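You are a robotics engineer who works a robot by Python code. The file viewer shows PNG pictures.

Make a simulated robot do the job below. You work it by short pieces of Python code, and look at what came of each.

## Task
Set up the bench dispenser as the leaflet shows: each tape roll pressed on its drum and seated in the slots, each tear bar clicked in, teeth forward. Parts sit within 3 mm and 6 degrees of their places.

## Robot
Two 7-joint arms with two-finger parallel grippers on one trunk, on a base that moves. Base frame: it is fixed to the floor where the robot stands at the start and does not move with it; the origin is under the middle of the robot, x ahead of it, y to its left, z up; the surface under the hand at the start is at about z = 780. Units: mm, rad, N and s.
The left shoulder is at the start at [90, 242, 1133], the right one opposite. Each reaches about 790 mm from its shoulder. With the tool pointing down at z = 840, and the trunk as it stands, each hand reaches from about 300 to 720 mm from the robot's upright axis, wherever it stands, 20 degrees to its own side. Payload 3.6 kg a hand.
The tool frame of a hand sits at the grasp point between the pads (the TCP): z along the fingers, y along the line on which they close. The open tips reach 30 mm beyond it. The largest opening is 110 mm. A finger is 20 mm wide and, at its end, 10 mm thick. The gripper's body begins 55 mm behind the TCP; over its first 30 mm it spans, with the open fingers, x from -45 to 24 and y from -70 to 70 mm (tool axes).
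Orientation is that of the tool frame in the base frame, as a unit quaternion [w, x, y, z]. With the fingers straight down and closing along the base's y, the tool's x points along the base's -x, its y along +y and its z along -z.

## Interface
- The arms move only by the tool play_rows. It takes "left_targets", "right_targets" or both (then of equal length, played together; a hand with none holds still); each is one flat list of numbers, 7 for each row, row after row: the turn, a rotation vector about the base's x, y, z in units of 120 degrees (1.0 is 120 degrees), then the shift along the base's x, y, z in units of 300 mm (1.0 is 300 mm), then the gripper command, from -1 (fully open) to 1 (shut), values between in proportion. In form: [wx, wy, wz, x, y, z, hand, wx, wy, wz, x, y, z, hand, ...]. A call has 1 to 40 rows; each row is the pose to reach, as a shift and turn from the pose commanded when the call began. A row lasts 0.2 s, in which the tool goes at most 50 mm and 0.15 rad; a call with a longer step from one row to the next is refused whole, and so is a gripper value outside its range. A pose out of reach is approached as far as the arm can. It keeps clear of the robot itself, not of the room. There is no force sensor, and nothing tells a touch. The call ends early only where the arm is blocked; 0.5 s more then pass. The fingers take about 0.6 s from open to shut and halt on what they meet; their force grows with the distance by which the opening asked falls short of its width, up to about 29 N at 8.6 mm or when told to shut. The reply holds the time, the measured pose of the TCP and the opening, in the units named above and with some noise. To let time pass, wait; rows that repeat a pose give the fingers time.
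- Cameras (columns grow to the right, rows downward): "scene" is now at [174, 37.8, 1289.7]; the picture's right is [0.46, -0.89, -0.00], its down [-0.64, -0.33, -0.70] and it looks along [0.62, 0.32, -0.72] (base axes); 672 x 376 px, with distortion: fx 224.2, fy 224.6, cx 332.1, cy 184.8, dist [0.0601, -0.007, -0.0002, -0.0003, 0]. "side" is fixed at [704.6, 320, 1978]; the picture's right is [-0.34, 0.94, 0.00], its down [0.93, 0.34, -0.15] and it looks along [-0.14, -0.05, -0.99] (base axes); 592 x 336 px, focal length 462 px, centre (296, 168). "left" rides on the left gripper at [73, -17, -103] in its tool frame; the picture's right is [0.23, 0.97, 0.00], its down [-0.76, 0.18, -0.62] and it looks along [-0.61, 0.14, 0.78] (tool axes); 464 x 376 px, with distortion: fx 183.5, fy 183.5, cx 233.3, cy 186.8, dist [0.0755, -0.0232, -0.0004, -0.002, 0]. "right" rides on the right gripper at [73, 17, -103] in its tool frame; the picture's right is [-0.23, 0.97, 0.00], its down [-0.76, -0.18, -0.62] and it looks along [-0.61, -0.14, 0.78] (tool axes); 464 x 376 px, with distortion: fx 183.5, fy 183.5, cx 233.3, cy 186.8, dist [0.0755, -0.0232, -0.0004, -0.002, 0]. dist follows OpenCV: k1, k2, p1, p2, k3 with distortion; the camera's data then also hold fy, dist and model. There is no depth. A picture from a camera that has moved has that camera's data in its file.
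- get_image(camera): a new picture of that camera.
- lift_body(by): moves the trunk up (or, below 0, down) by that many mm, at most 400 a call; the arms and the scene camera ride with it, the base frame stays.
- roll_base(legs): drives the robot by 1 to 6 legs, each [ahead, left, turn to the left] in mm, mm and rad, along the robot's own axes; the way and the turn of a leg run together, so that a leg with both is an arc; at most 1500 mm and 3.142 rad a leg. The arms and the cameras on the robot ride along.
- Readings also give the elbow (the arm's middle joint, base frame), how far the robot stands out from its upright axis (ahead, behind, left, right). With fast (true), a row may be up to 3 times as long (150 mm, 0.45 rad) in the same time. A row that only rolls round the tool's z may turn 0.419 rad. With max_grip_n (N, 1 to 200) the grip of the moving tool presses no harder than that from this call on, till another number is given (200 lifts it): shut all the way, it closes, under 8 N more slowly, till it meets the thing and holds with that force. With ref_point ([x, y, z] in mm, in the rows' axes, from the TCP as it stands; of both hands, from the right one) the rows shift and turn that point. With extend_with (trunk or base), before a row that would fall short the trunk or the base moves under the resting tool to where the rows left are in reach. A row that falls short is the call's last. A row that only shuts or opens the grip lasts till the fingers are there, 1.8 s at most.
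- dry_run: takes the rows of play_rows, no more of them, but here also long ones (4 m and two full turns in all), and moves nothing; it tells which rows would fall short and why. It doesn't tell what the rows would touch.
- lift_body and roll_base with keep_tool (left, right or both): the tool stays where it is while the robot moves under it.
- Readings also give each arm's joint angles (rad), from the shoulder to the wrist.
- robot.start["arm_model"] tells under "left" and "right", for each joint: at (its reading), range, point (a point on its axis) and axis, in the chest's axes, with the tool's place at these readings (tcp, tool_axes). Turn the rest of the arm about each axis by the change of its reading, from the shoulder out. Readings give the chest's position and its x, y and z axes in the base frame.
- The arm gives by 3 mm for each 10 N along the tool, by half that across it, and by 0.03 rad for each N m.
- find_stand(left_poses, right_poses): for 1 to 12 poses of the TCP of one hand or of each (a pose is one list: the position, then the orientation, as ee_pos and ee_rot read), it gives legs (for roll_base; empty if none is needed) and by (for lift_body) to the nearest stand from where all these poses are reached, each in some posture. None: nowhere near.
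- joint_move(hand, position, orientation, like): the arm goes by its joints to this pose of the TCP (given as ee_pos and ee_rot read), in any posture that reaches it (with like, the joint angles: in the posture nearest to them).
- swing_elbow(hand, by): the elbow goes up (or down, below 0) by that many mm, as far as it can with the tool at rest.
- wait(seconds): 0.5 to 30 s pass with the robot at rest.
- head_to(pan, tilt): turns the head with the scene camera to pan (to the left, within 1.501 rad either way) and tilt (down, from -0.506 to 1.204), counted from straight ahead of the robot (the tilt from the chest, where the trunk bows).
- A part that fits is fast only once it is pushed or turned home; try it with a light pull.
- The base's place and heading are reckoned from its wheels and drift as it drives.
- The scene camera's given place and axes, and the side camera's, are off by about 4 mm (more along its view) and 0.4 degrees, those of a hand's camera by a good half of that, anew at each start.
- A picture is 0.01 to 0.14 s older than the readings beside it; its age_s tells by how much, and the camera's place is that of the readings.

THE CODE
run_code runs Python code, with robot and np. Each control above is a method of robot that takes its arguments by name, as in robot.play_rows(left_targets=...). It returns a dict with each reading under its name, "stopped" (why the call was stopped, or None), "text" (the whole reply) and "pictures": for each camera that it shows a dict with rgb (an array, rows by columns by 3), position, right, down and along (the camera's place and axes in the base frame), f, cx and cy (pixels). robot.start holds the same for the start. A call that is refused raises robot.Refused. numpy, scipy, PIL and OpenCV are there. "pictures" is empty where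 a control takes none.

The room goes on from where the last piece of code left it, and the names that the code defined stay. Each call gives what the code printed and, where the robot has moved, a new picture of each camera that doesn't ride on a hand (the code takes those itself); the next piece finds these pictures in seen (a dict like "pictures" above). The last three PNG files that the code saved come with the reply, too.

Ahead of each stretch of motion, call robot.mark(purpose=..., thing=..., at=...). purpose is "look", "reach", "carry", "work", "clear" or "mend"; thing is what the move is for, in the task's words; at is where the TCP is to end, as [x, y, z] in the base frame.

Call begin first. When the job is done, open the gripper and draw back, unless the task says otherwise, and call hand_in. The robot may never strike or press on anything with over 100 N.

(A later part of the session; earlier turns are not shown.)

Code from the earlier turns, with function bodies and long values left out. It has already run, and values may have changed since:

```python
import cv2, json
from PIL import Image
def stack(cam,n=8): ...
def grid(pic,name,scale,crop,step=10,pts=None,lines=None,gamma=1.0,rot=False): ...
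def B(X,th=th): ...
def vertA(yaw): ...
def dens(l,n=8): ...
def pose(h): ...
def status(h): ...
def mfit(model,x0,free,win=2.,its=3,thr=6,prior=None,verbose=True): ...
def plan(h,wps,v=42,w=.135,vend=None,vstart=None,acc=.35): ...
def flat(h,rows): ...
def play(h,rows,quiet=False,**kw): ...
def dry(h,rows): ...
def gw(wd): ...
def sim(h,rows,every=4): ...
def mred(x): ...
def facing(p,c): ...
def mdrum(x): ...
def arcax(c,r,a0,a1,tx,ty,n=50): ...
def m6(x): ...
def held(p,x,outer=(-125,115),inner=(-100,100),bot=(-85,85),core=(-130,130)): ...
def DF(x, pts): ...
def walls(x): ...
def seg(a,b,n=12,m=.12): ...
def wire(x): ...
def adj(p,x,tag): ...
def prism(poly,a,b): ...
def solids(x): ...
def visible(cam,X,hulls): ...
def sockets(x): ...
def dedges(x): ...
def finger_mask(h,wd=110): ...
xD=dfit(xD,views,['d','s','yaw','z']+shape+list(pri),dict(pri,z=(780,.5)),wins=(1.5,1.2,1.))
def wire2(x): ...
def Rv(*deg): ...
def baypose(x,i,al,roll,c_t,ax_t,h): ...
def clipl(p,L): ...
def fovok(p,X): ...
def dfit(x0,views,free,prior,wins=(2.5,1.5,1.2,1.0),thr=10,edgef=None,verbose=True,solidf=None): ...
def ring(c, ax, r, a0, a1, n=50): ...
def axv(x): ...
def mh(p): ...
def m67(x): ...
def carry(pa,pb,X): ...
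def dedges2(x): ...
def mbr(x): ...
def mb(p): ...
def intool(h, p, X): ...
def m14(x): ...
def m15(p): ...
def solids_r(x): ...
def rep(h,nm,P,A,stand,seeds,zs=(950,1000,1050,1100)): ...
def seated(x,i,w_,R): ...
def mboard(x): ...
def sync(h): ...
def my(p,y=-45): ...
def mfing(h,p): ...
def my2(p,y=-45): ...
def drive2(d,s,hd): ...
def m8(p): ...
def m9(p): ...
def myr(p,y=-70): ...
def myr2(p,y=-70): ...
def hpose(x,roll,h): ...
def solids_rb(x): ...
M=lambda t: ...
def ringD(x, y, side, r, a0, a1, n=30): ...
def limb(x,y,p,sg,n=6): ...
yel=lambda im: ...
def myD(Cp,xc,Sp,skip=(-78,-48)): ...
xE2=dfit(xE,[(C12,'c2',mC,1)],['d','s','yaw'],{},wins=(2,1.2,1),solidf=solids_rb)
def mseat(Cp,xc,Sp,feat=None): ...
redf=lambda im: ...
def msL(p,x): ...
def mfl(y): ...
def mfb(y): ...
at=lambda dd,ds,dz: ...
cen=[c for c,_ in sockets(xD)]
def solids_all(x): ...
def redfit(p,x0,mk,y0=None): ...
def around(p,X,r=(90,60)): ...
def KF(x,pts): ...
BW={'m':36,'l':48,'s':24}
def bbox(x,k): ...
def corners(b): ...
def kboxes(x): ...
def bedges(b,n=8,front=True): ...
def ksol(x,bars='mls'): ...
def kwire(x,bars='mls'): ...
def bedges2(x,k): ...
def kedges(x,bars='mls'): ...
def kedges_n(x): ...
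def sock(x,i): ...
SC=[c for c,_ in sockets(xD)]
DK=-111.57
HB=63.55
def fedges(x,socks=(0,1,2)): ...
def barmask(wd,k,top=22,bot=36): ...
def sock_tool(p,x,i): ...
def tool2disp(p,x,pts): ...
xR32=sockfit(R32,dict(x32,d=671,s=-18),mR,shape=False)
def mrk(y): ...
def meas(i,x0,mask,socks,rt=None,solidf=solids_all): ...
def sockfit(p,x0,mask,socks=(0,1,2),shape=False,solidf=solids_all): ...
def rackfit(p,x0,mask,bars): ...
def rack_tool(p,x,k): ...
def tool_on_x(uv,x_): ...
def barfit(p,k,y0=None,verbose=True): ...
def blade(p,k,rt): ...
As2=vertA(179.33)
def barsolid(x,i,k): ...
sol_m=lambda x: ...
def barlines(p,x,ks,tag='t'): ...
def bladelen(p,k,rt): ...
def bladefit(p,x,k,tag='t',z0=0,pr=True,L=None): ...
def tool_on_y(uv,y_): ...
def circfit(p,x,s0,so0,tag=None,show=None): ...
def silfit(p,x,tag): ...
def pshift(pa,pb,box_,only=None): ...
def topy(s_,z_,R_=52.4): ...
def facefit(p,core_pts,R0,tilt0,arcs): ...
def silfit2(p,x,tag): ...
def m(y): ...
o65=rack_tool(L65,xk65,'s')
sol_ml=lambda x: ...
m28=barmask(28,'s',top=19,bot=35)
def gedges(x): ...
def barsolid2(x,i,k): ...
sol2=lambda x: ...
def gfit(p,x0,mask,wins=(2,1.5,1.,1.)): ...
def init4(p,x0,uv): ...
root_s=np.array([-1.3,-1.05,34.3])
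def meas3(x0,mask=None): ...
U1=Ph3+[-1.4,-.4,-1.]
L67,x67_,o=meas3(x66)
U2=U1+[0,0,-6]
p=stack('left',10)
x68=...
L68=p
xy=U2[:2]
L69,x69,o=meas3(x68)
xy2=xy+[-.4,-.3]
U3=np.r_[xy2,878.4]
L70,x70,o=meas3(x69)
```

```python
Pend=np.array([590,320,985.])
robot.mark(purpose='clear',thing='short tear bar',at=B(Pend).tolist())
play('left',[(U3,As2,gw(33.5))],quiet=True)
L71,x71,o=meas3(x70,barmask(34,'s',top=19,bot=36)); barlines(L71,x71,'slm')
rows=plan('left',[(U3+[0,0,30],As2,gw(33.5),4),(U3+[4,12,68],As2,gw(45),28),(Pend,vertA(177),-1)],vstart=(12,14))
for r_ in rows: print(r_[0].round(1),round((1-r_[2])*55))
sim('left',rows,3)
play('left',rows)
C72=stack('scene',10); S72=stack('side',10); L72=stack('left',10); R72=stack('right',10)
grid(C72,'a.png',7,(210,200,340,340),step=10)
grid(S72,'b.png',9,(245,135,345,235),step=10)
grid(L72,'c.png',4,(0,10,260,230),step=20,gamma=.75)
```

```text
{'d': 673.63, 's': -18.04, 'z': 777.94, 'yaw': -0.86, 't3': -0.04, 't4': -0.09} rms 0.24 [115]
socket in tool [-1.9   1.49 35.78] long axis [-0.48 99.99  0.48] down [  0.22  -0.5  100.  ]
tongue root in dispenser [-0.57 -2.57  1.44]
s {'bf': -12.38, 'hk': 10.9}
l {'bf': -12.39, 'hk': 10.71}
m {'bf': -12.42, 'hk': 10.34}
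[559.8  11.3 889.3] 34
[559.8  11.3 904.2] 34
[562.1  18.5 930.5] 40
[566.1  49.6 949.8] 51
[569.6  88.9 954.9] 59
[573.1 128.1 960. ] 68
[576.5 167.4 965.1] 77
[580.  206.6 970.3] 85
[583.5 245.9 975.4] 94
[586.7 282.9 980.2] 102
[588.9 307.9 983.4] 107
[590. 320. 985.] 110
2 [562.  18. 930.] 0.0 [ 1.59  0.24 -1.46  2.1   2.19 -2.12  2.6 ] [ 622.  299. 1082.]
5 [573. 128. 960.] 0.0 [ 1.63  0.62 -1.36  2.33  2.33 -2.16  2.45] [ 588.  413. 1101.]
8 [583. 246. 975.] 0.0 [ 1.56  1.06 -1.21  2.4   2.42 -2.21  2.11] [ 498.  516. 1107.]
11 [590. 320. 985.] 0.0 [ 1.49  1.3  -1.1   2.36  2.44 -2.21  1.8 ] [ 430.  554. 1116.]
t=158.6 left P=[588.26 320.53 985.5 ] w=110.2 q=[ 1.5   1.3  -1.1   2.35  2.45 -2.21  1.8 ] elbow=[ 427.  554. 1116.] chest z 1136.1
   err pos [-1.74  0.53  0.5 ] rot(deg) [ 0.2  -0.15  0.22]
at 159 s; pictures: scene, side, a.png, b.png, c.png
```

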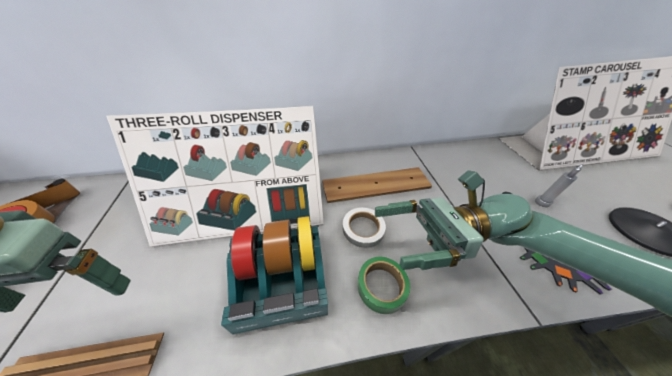

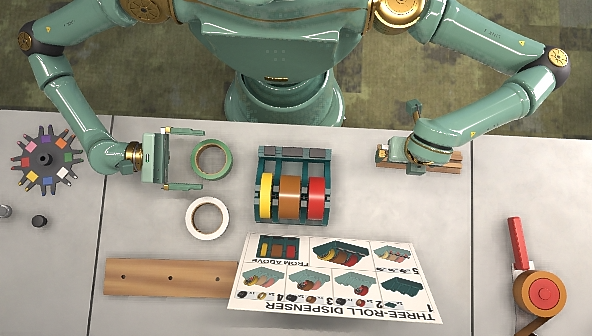

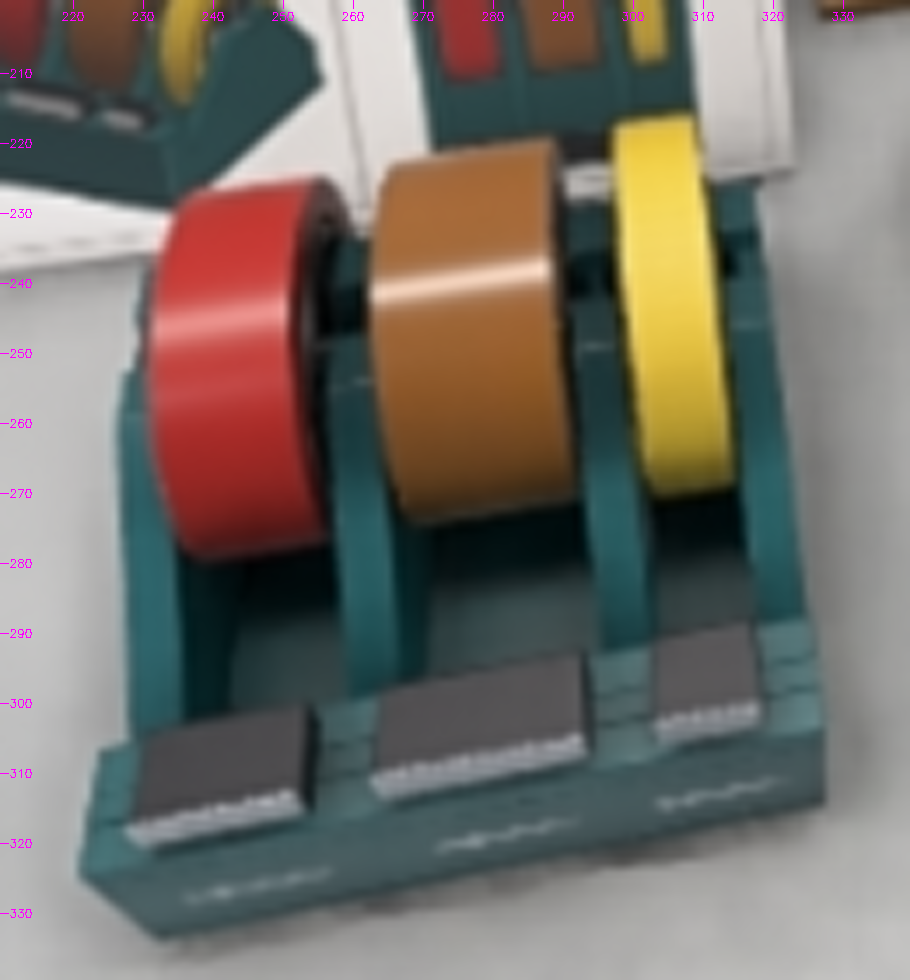

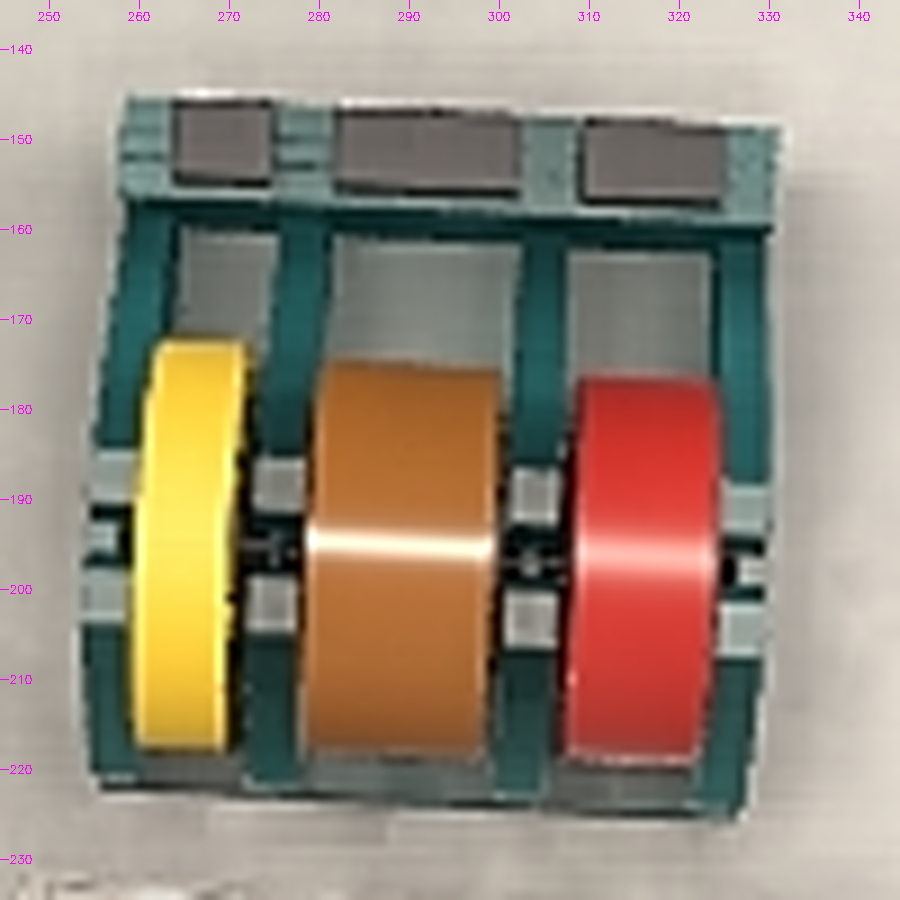

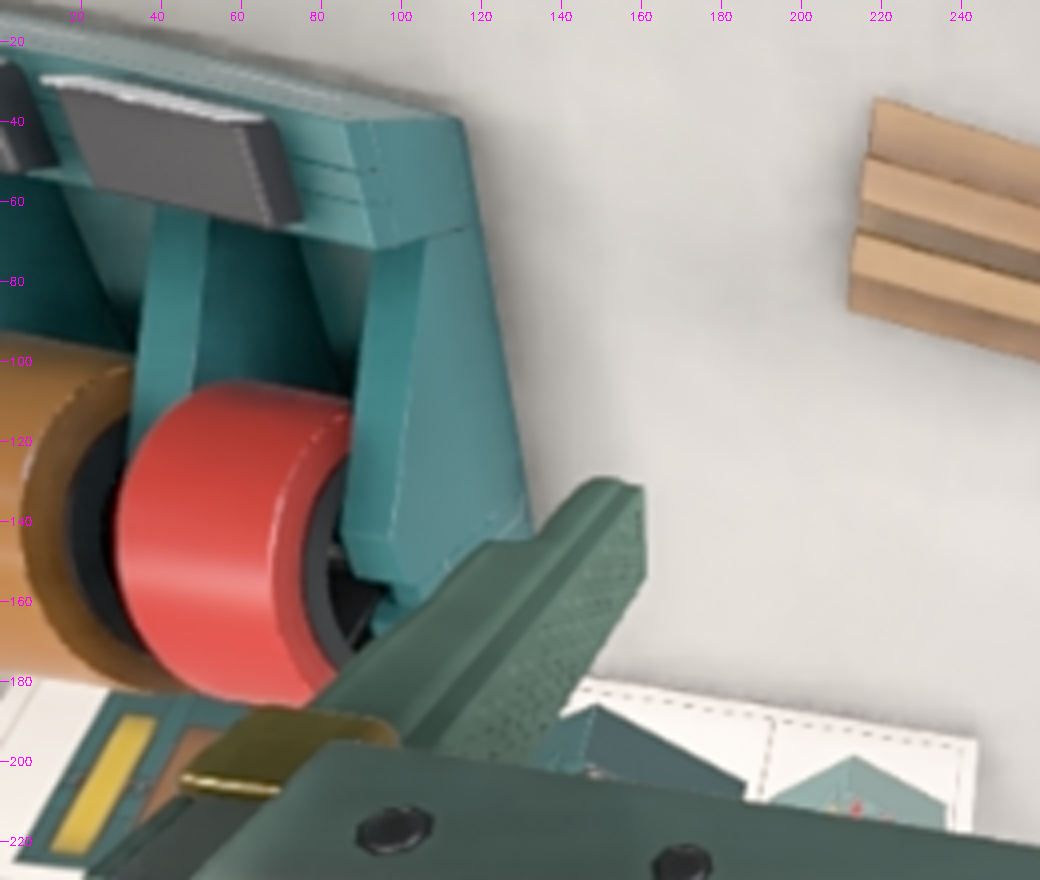

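```python
for nm,c,R_,w_ in (('yellow',cen[0],55.5,24),('brown',cen[1],53.7,48),('red',cen[2],52.6,36)):
    print(nm,'bay centre',round(c,1)); mfit(mseat(C72,xE2,S72),dict(d=0,s=c,z=72,rx=0,rz=0,R=R_,w=w_),['d','s','z','rx','rz','R','w'],win=1.6)
Ca=adj(C72,xD,'c2'); Sa=adj(S72,xD,'S')
for k,i in (('s',0),('l',1),('m',2)):
    hl=(BW[k]+3)/2
    def m(y):
        P=lambda d,s,z:(DK+y['d']+d+np.radians(y['yw'])*s,SC[i]+y['s']+s,HB+y['z']+z)
        return [(Sa,DF(xD,seg(P(11,-hl,13.9),P(11,hl,13.9),12))),(Sa,DF(xD,seg(P(-10,hl,13.9),P(11,hl,13.9),6))),(Sa,DF(xD,seg(P(-10,-hl,13.9),P(11,-hl,13.9),6))),
                (Ca,DF(xE2,seg(P(-12.3,-hl,5.1),P(-12.3,hl,5.1),14))),(Ca,DF(xE2,seg(P(11,-hl,13.9),P(11,hl,13.9),14)))]
    print(k,end=' '); mfit(m,dict(d=0,s=0,z=0,yw=0),['d','s','z','yw'],win=1.2)
s0=robot.start['pictures']['side']['rgb']
Image.fromarray(cv2.resize(np.vstack([s0,S72['rgb'].clip(0,255).astype(np.uint8)]),None,fx=1.8,fy=1.8,interpolation=cv2.INTER_CUBIC)).save('a.png')
grid(C72,'b.png',5,(100,100,340,340),step=0)
grid(R72,'c.png',8,(215,80,345,215),step=0,gamma=.8)
status('left'); status('right')
```

```text
yellow bay centre 29.1
{'d': (-0.57, 0.33), 's': (28.62, 0.41), 'z': (72.99, 0.74), 'rx': (0.11, 0.51), 'rz': (0.21, 0.21), 'R': (55.44, 0.25), 'w': (24.44, 0.2)} rms 0.21 144
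brown bay centre 85.4
{'d': (0.75, 0.61), 's': (84.0, 0.71), 'z': (72.36, 1.11), 'rx': (-0.59, 0.9), 'rz': (0.03, 0.38), 'R': (53.83, 0.42), 'w': (49.03, 0.34)} rms 0.32 136
red bay centre 147.7
{'d': (0.52, 0.31), 's': (148.28, 0.51), 'z': (70.47, 0.63), 'rx': (-0.85, 0.66), 'rz': (-0.38, 0.29), 'R': (52.68, 0.24), 'w': (36.63, 0.26)} rms 0.25 138
s {'d': (3.43, 0.48), 's': (-0.99, 0.82), 'z': (-10.84, 1.46), 'yw': (-1.74, 2.6)} rms 0.36 48
l {'d': (1.23, 0.53), 's': (0.39, 0.99), 'z': (-4.84, 1.65), 'yw': (-0.46, 1.89)} rms 0.4 49
m {'d': (1.14, 0.41), 's': (-1.38, 0.92), 'z': (-3.87, 1.29), 'yw': (0.08, 1.89)} rms 0.36 48
t=158.6 left P=[588.26 320.53 985.5 ] w=110.2 q=[ 1.5   1.3  -1.1   2.35  2.45 -2.21  1.8 ] elbow=[ 427.  554. 1116.] chest z 1136.1
   err pos [-1.74  0.53  0.5 ] rot(deg) [ 0.2  -0.15  0.22]
t=158.6 right P=[ 603.84 -160.49  949.5 ] w=109.9 q=[ 0.51  1.14 -0.68  1.99 -0.71  1.09 -1.81] elbow=[ 358. -498. 1000.] chest z 1136.1
   err pos [-1.16 -0.49 -0.5 ] rot(deg) [ 0.04  0.17 -0.12]
at 159 s; pictures: a.png, b.png, c.png
```

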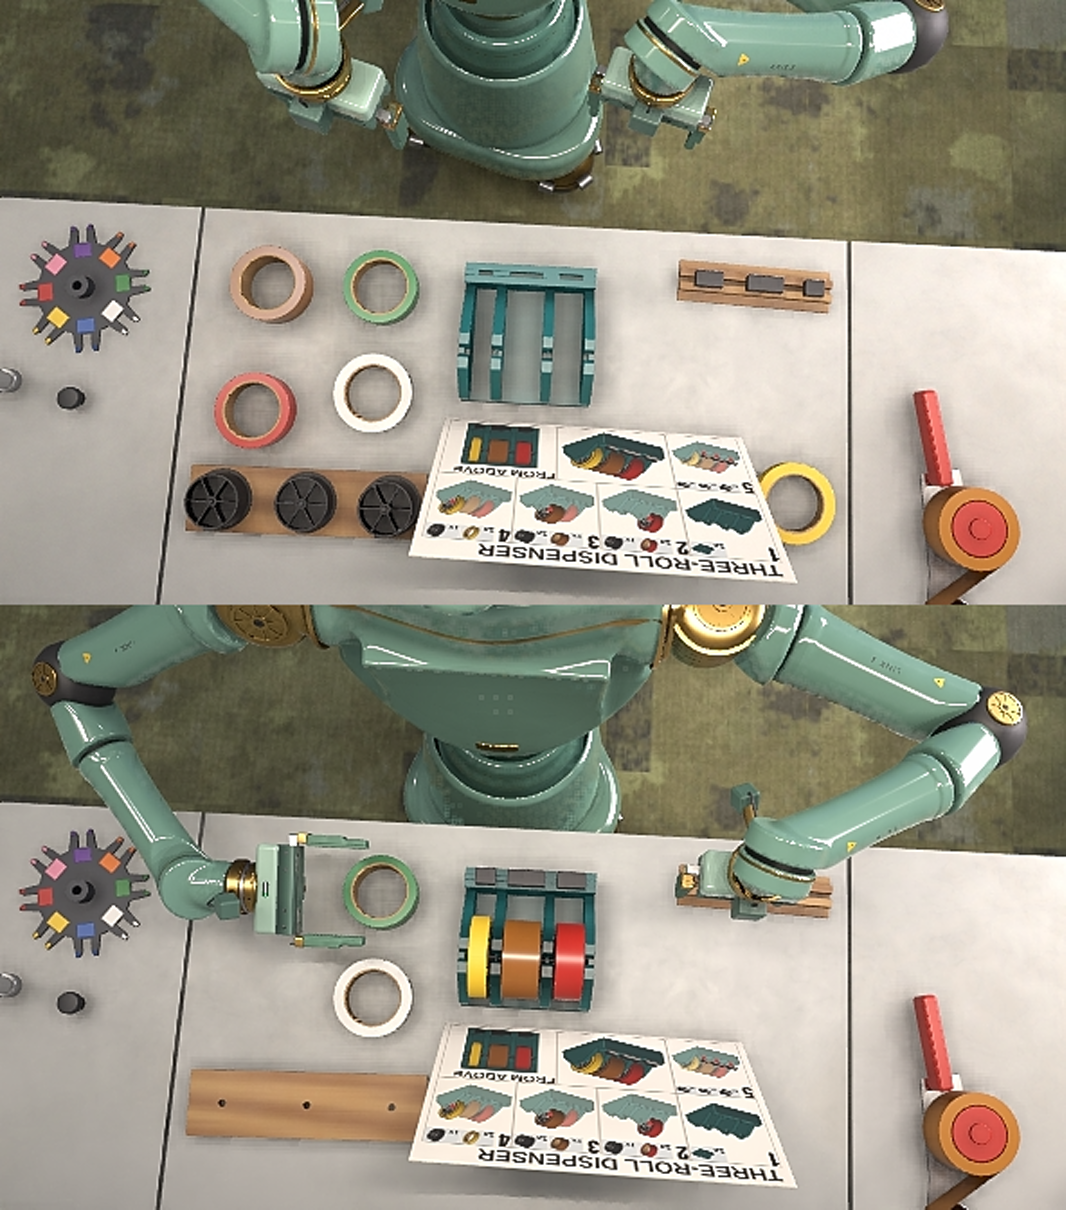

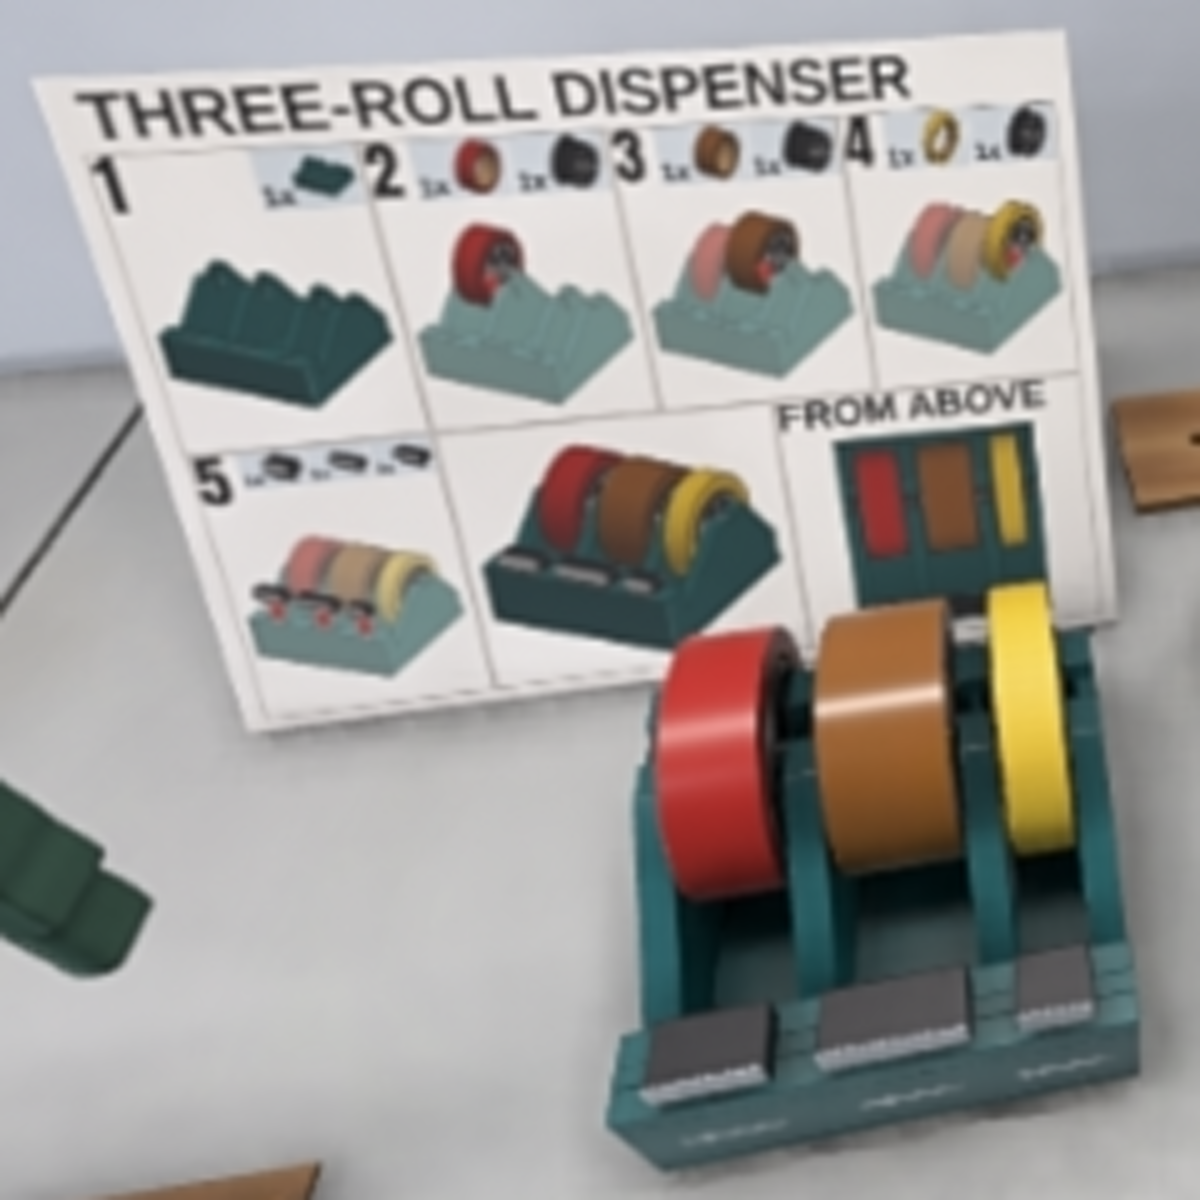

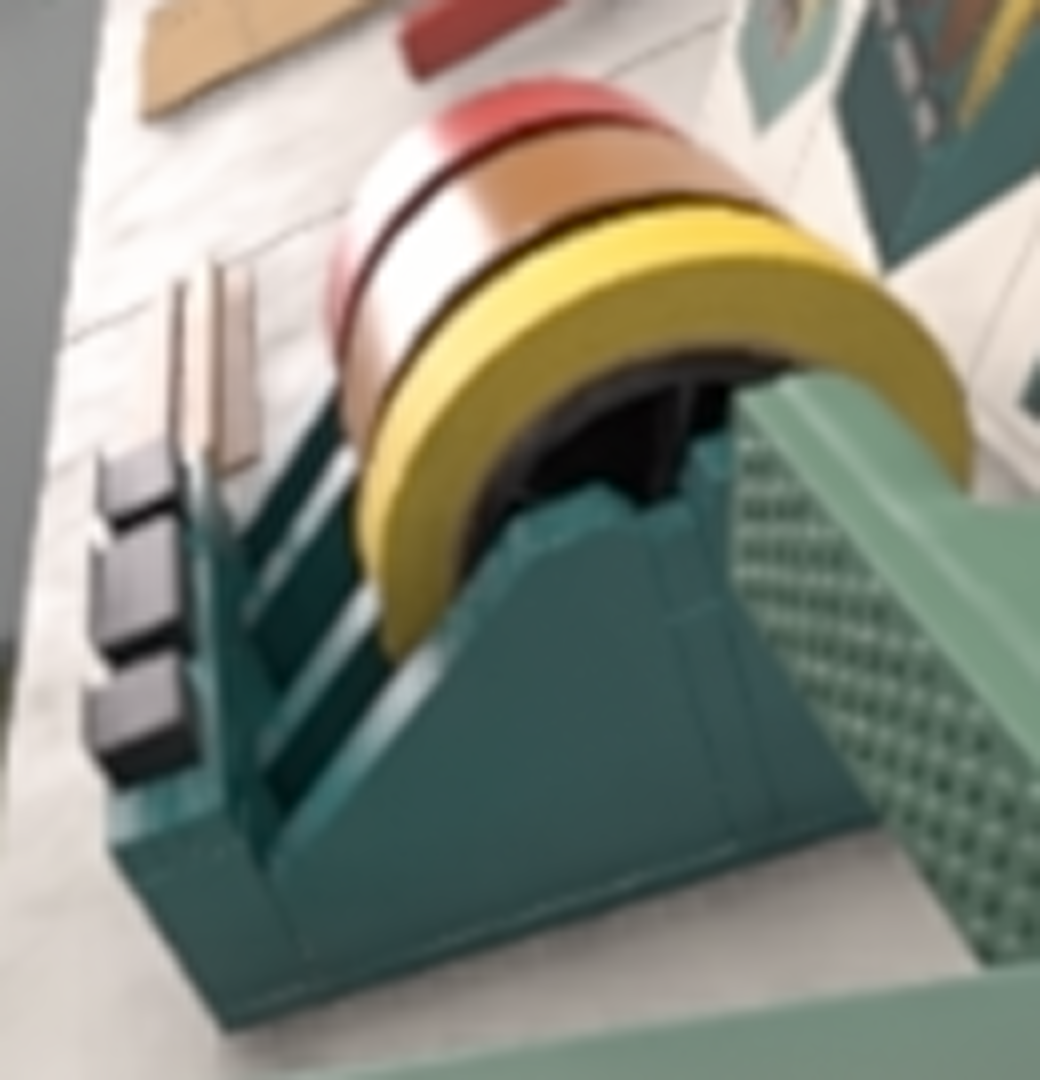

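```python
xRf=sockfit(R72,xR32,finger_mask('right',110),socks=(),solidf=sol2); Rf=adj(R72,xRf,'t')
for k,i in (('s',0),('l',1),('m',2)):
    hl=(BW[k]+2)/2; out=[]
    for pic,x_,d_,z_ in ((Ca,xE2,-12.3,5.1),(Ca,xE2,11,13.9),(Rf,xRf,11,13.9)):
        m=lambda y:[(pic,DF(x_,seg((DK+d_+y['d'],SC[i]-hl,HB+z_),(DK+d_+y['d'],SC[i]+hl,HB+z_),14,.15)))]
        out.append(round(float(mfit(m,dict(d=0),['d'],win=1.2,thr=4,verbose=False)['d']),2))
    print(k,'blade foot / rear edge (scene), rear edge (right cam):',out)
ls=[DF(xRf,dens([(DK+d_,10,HB+z_),(DK+d_,172,HB+z_)],20)) for d_,z_ in((11,13.9),(-12.3,16.5))]
grid(Rf,'a.png',16,(218,128,252,190),step=0,gamma=.8,lines=ls)
ls=[DF(xE2,dens([(DK+d_,10,HB+z_),(DK+d_,172,HB+z_)],20)) for d_,z_ in((11,13.9),(-12.3,5.1))]
grid(Ca,'b.png',10,(215,280,332,335),step=0,gamma=.8,lines=ls)
```

```text
{'d': 669.33, 's': -3.95, 'z': 796.19, 'yaw': 4.36, 't3': 3.15, 't4': -0.04} rms 1.37 [92]
s blade foot / rear edge (scene), rear edge (right cam): [0.21, -1.08, -1.01]
l blade foot / rear edge (scene), rear edge (right cam): [0.19, -1.24, 3.29]
m blade foot / rear edge (scene), rear edge (right cam): [0.27, -0.77, -1.49]
at 159 s; pictures: a.png, b.png
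```

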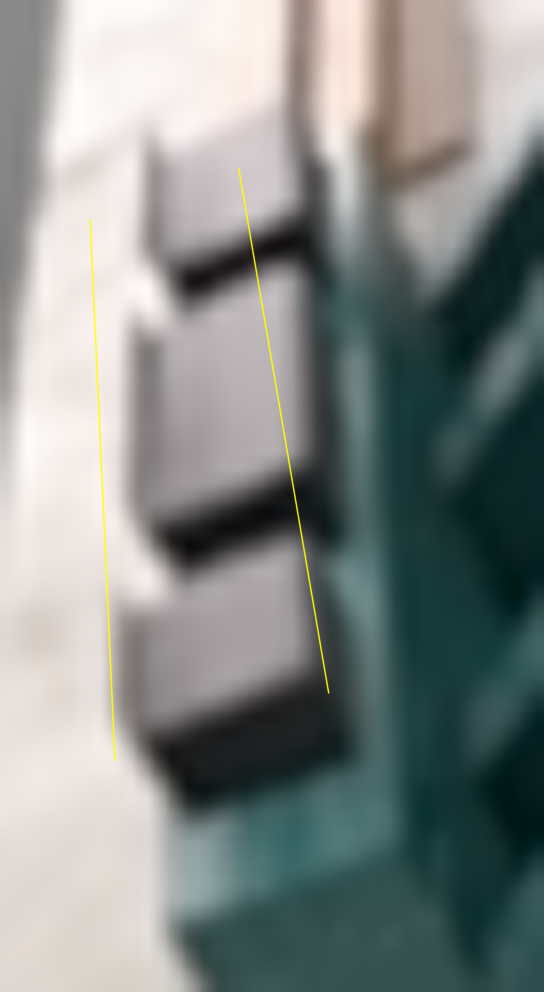

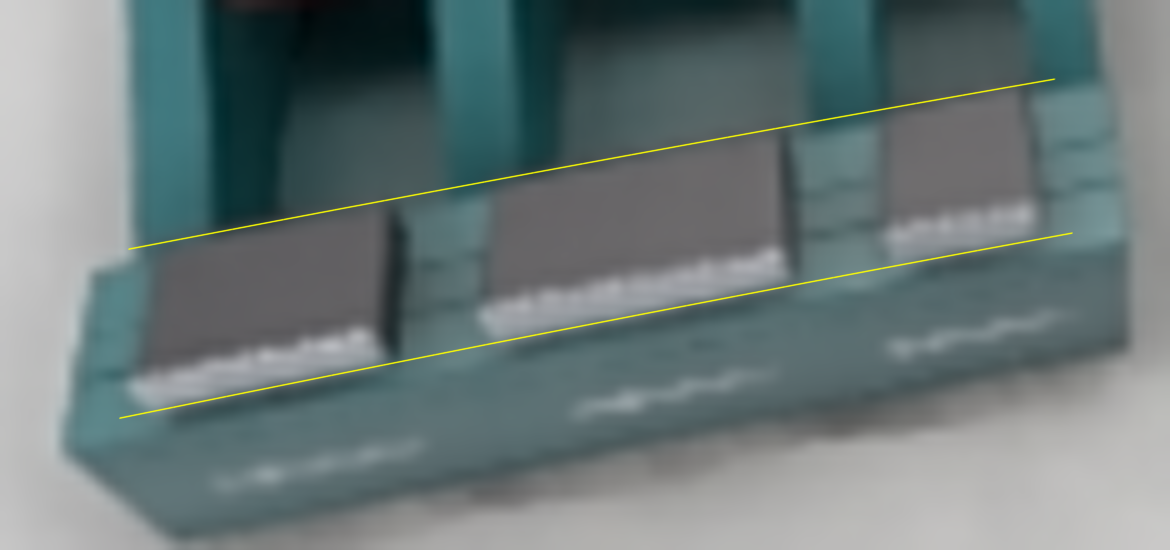

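Request:
hand_in()

```text
Handed in.
```

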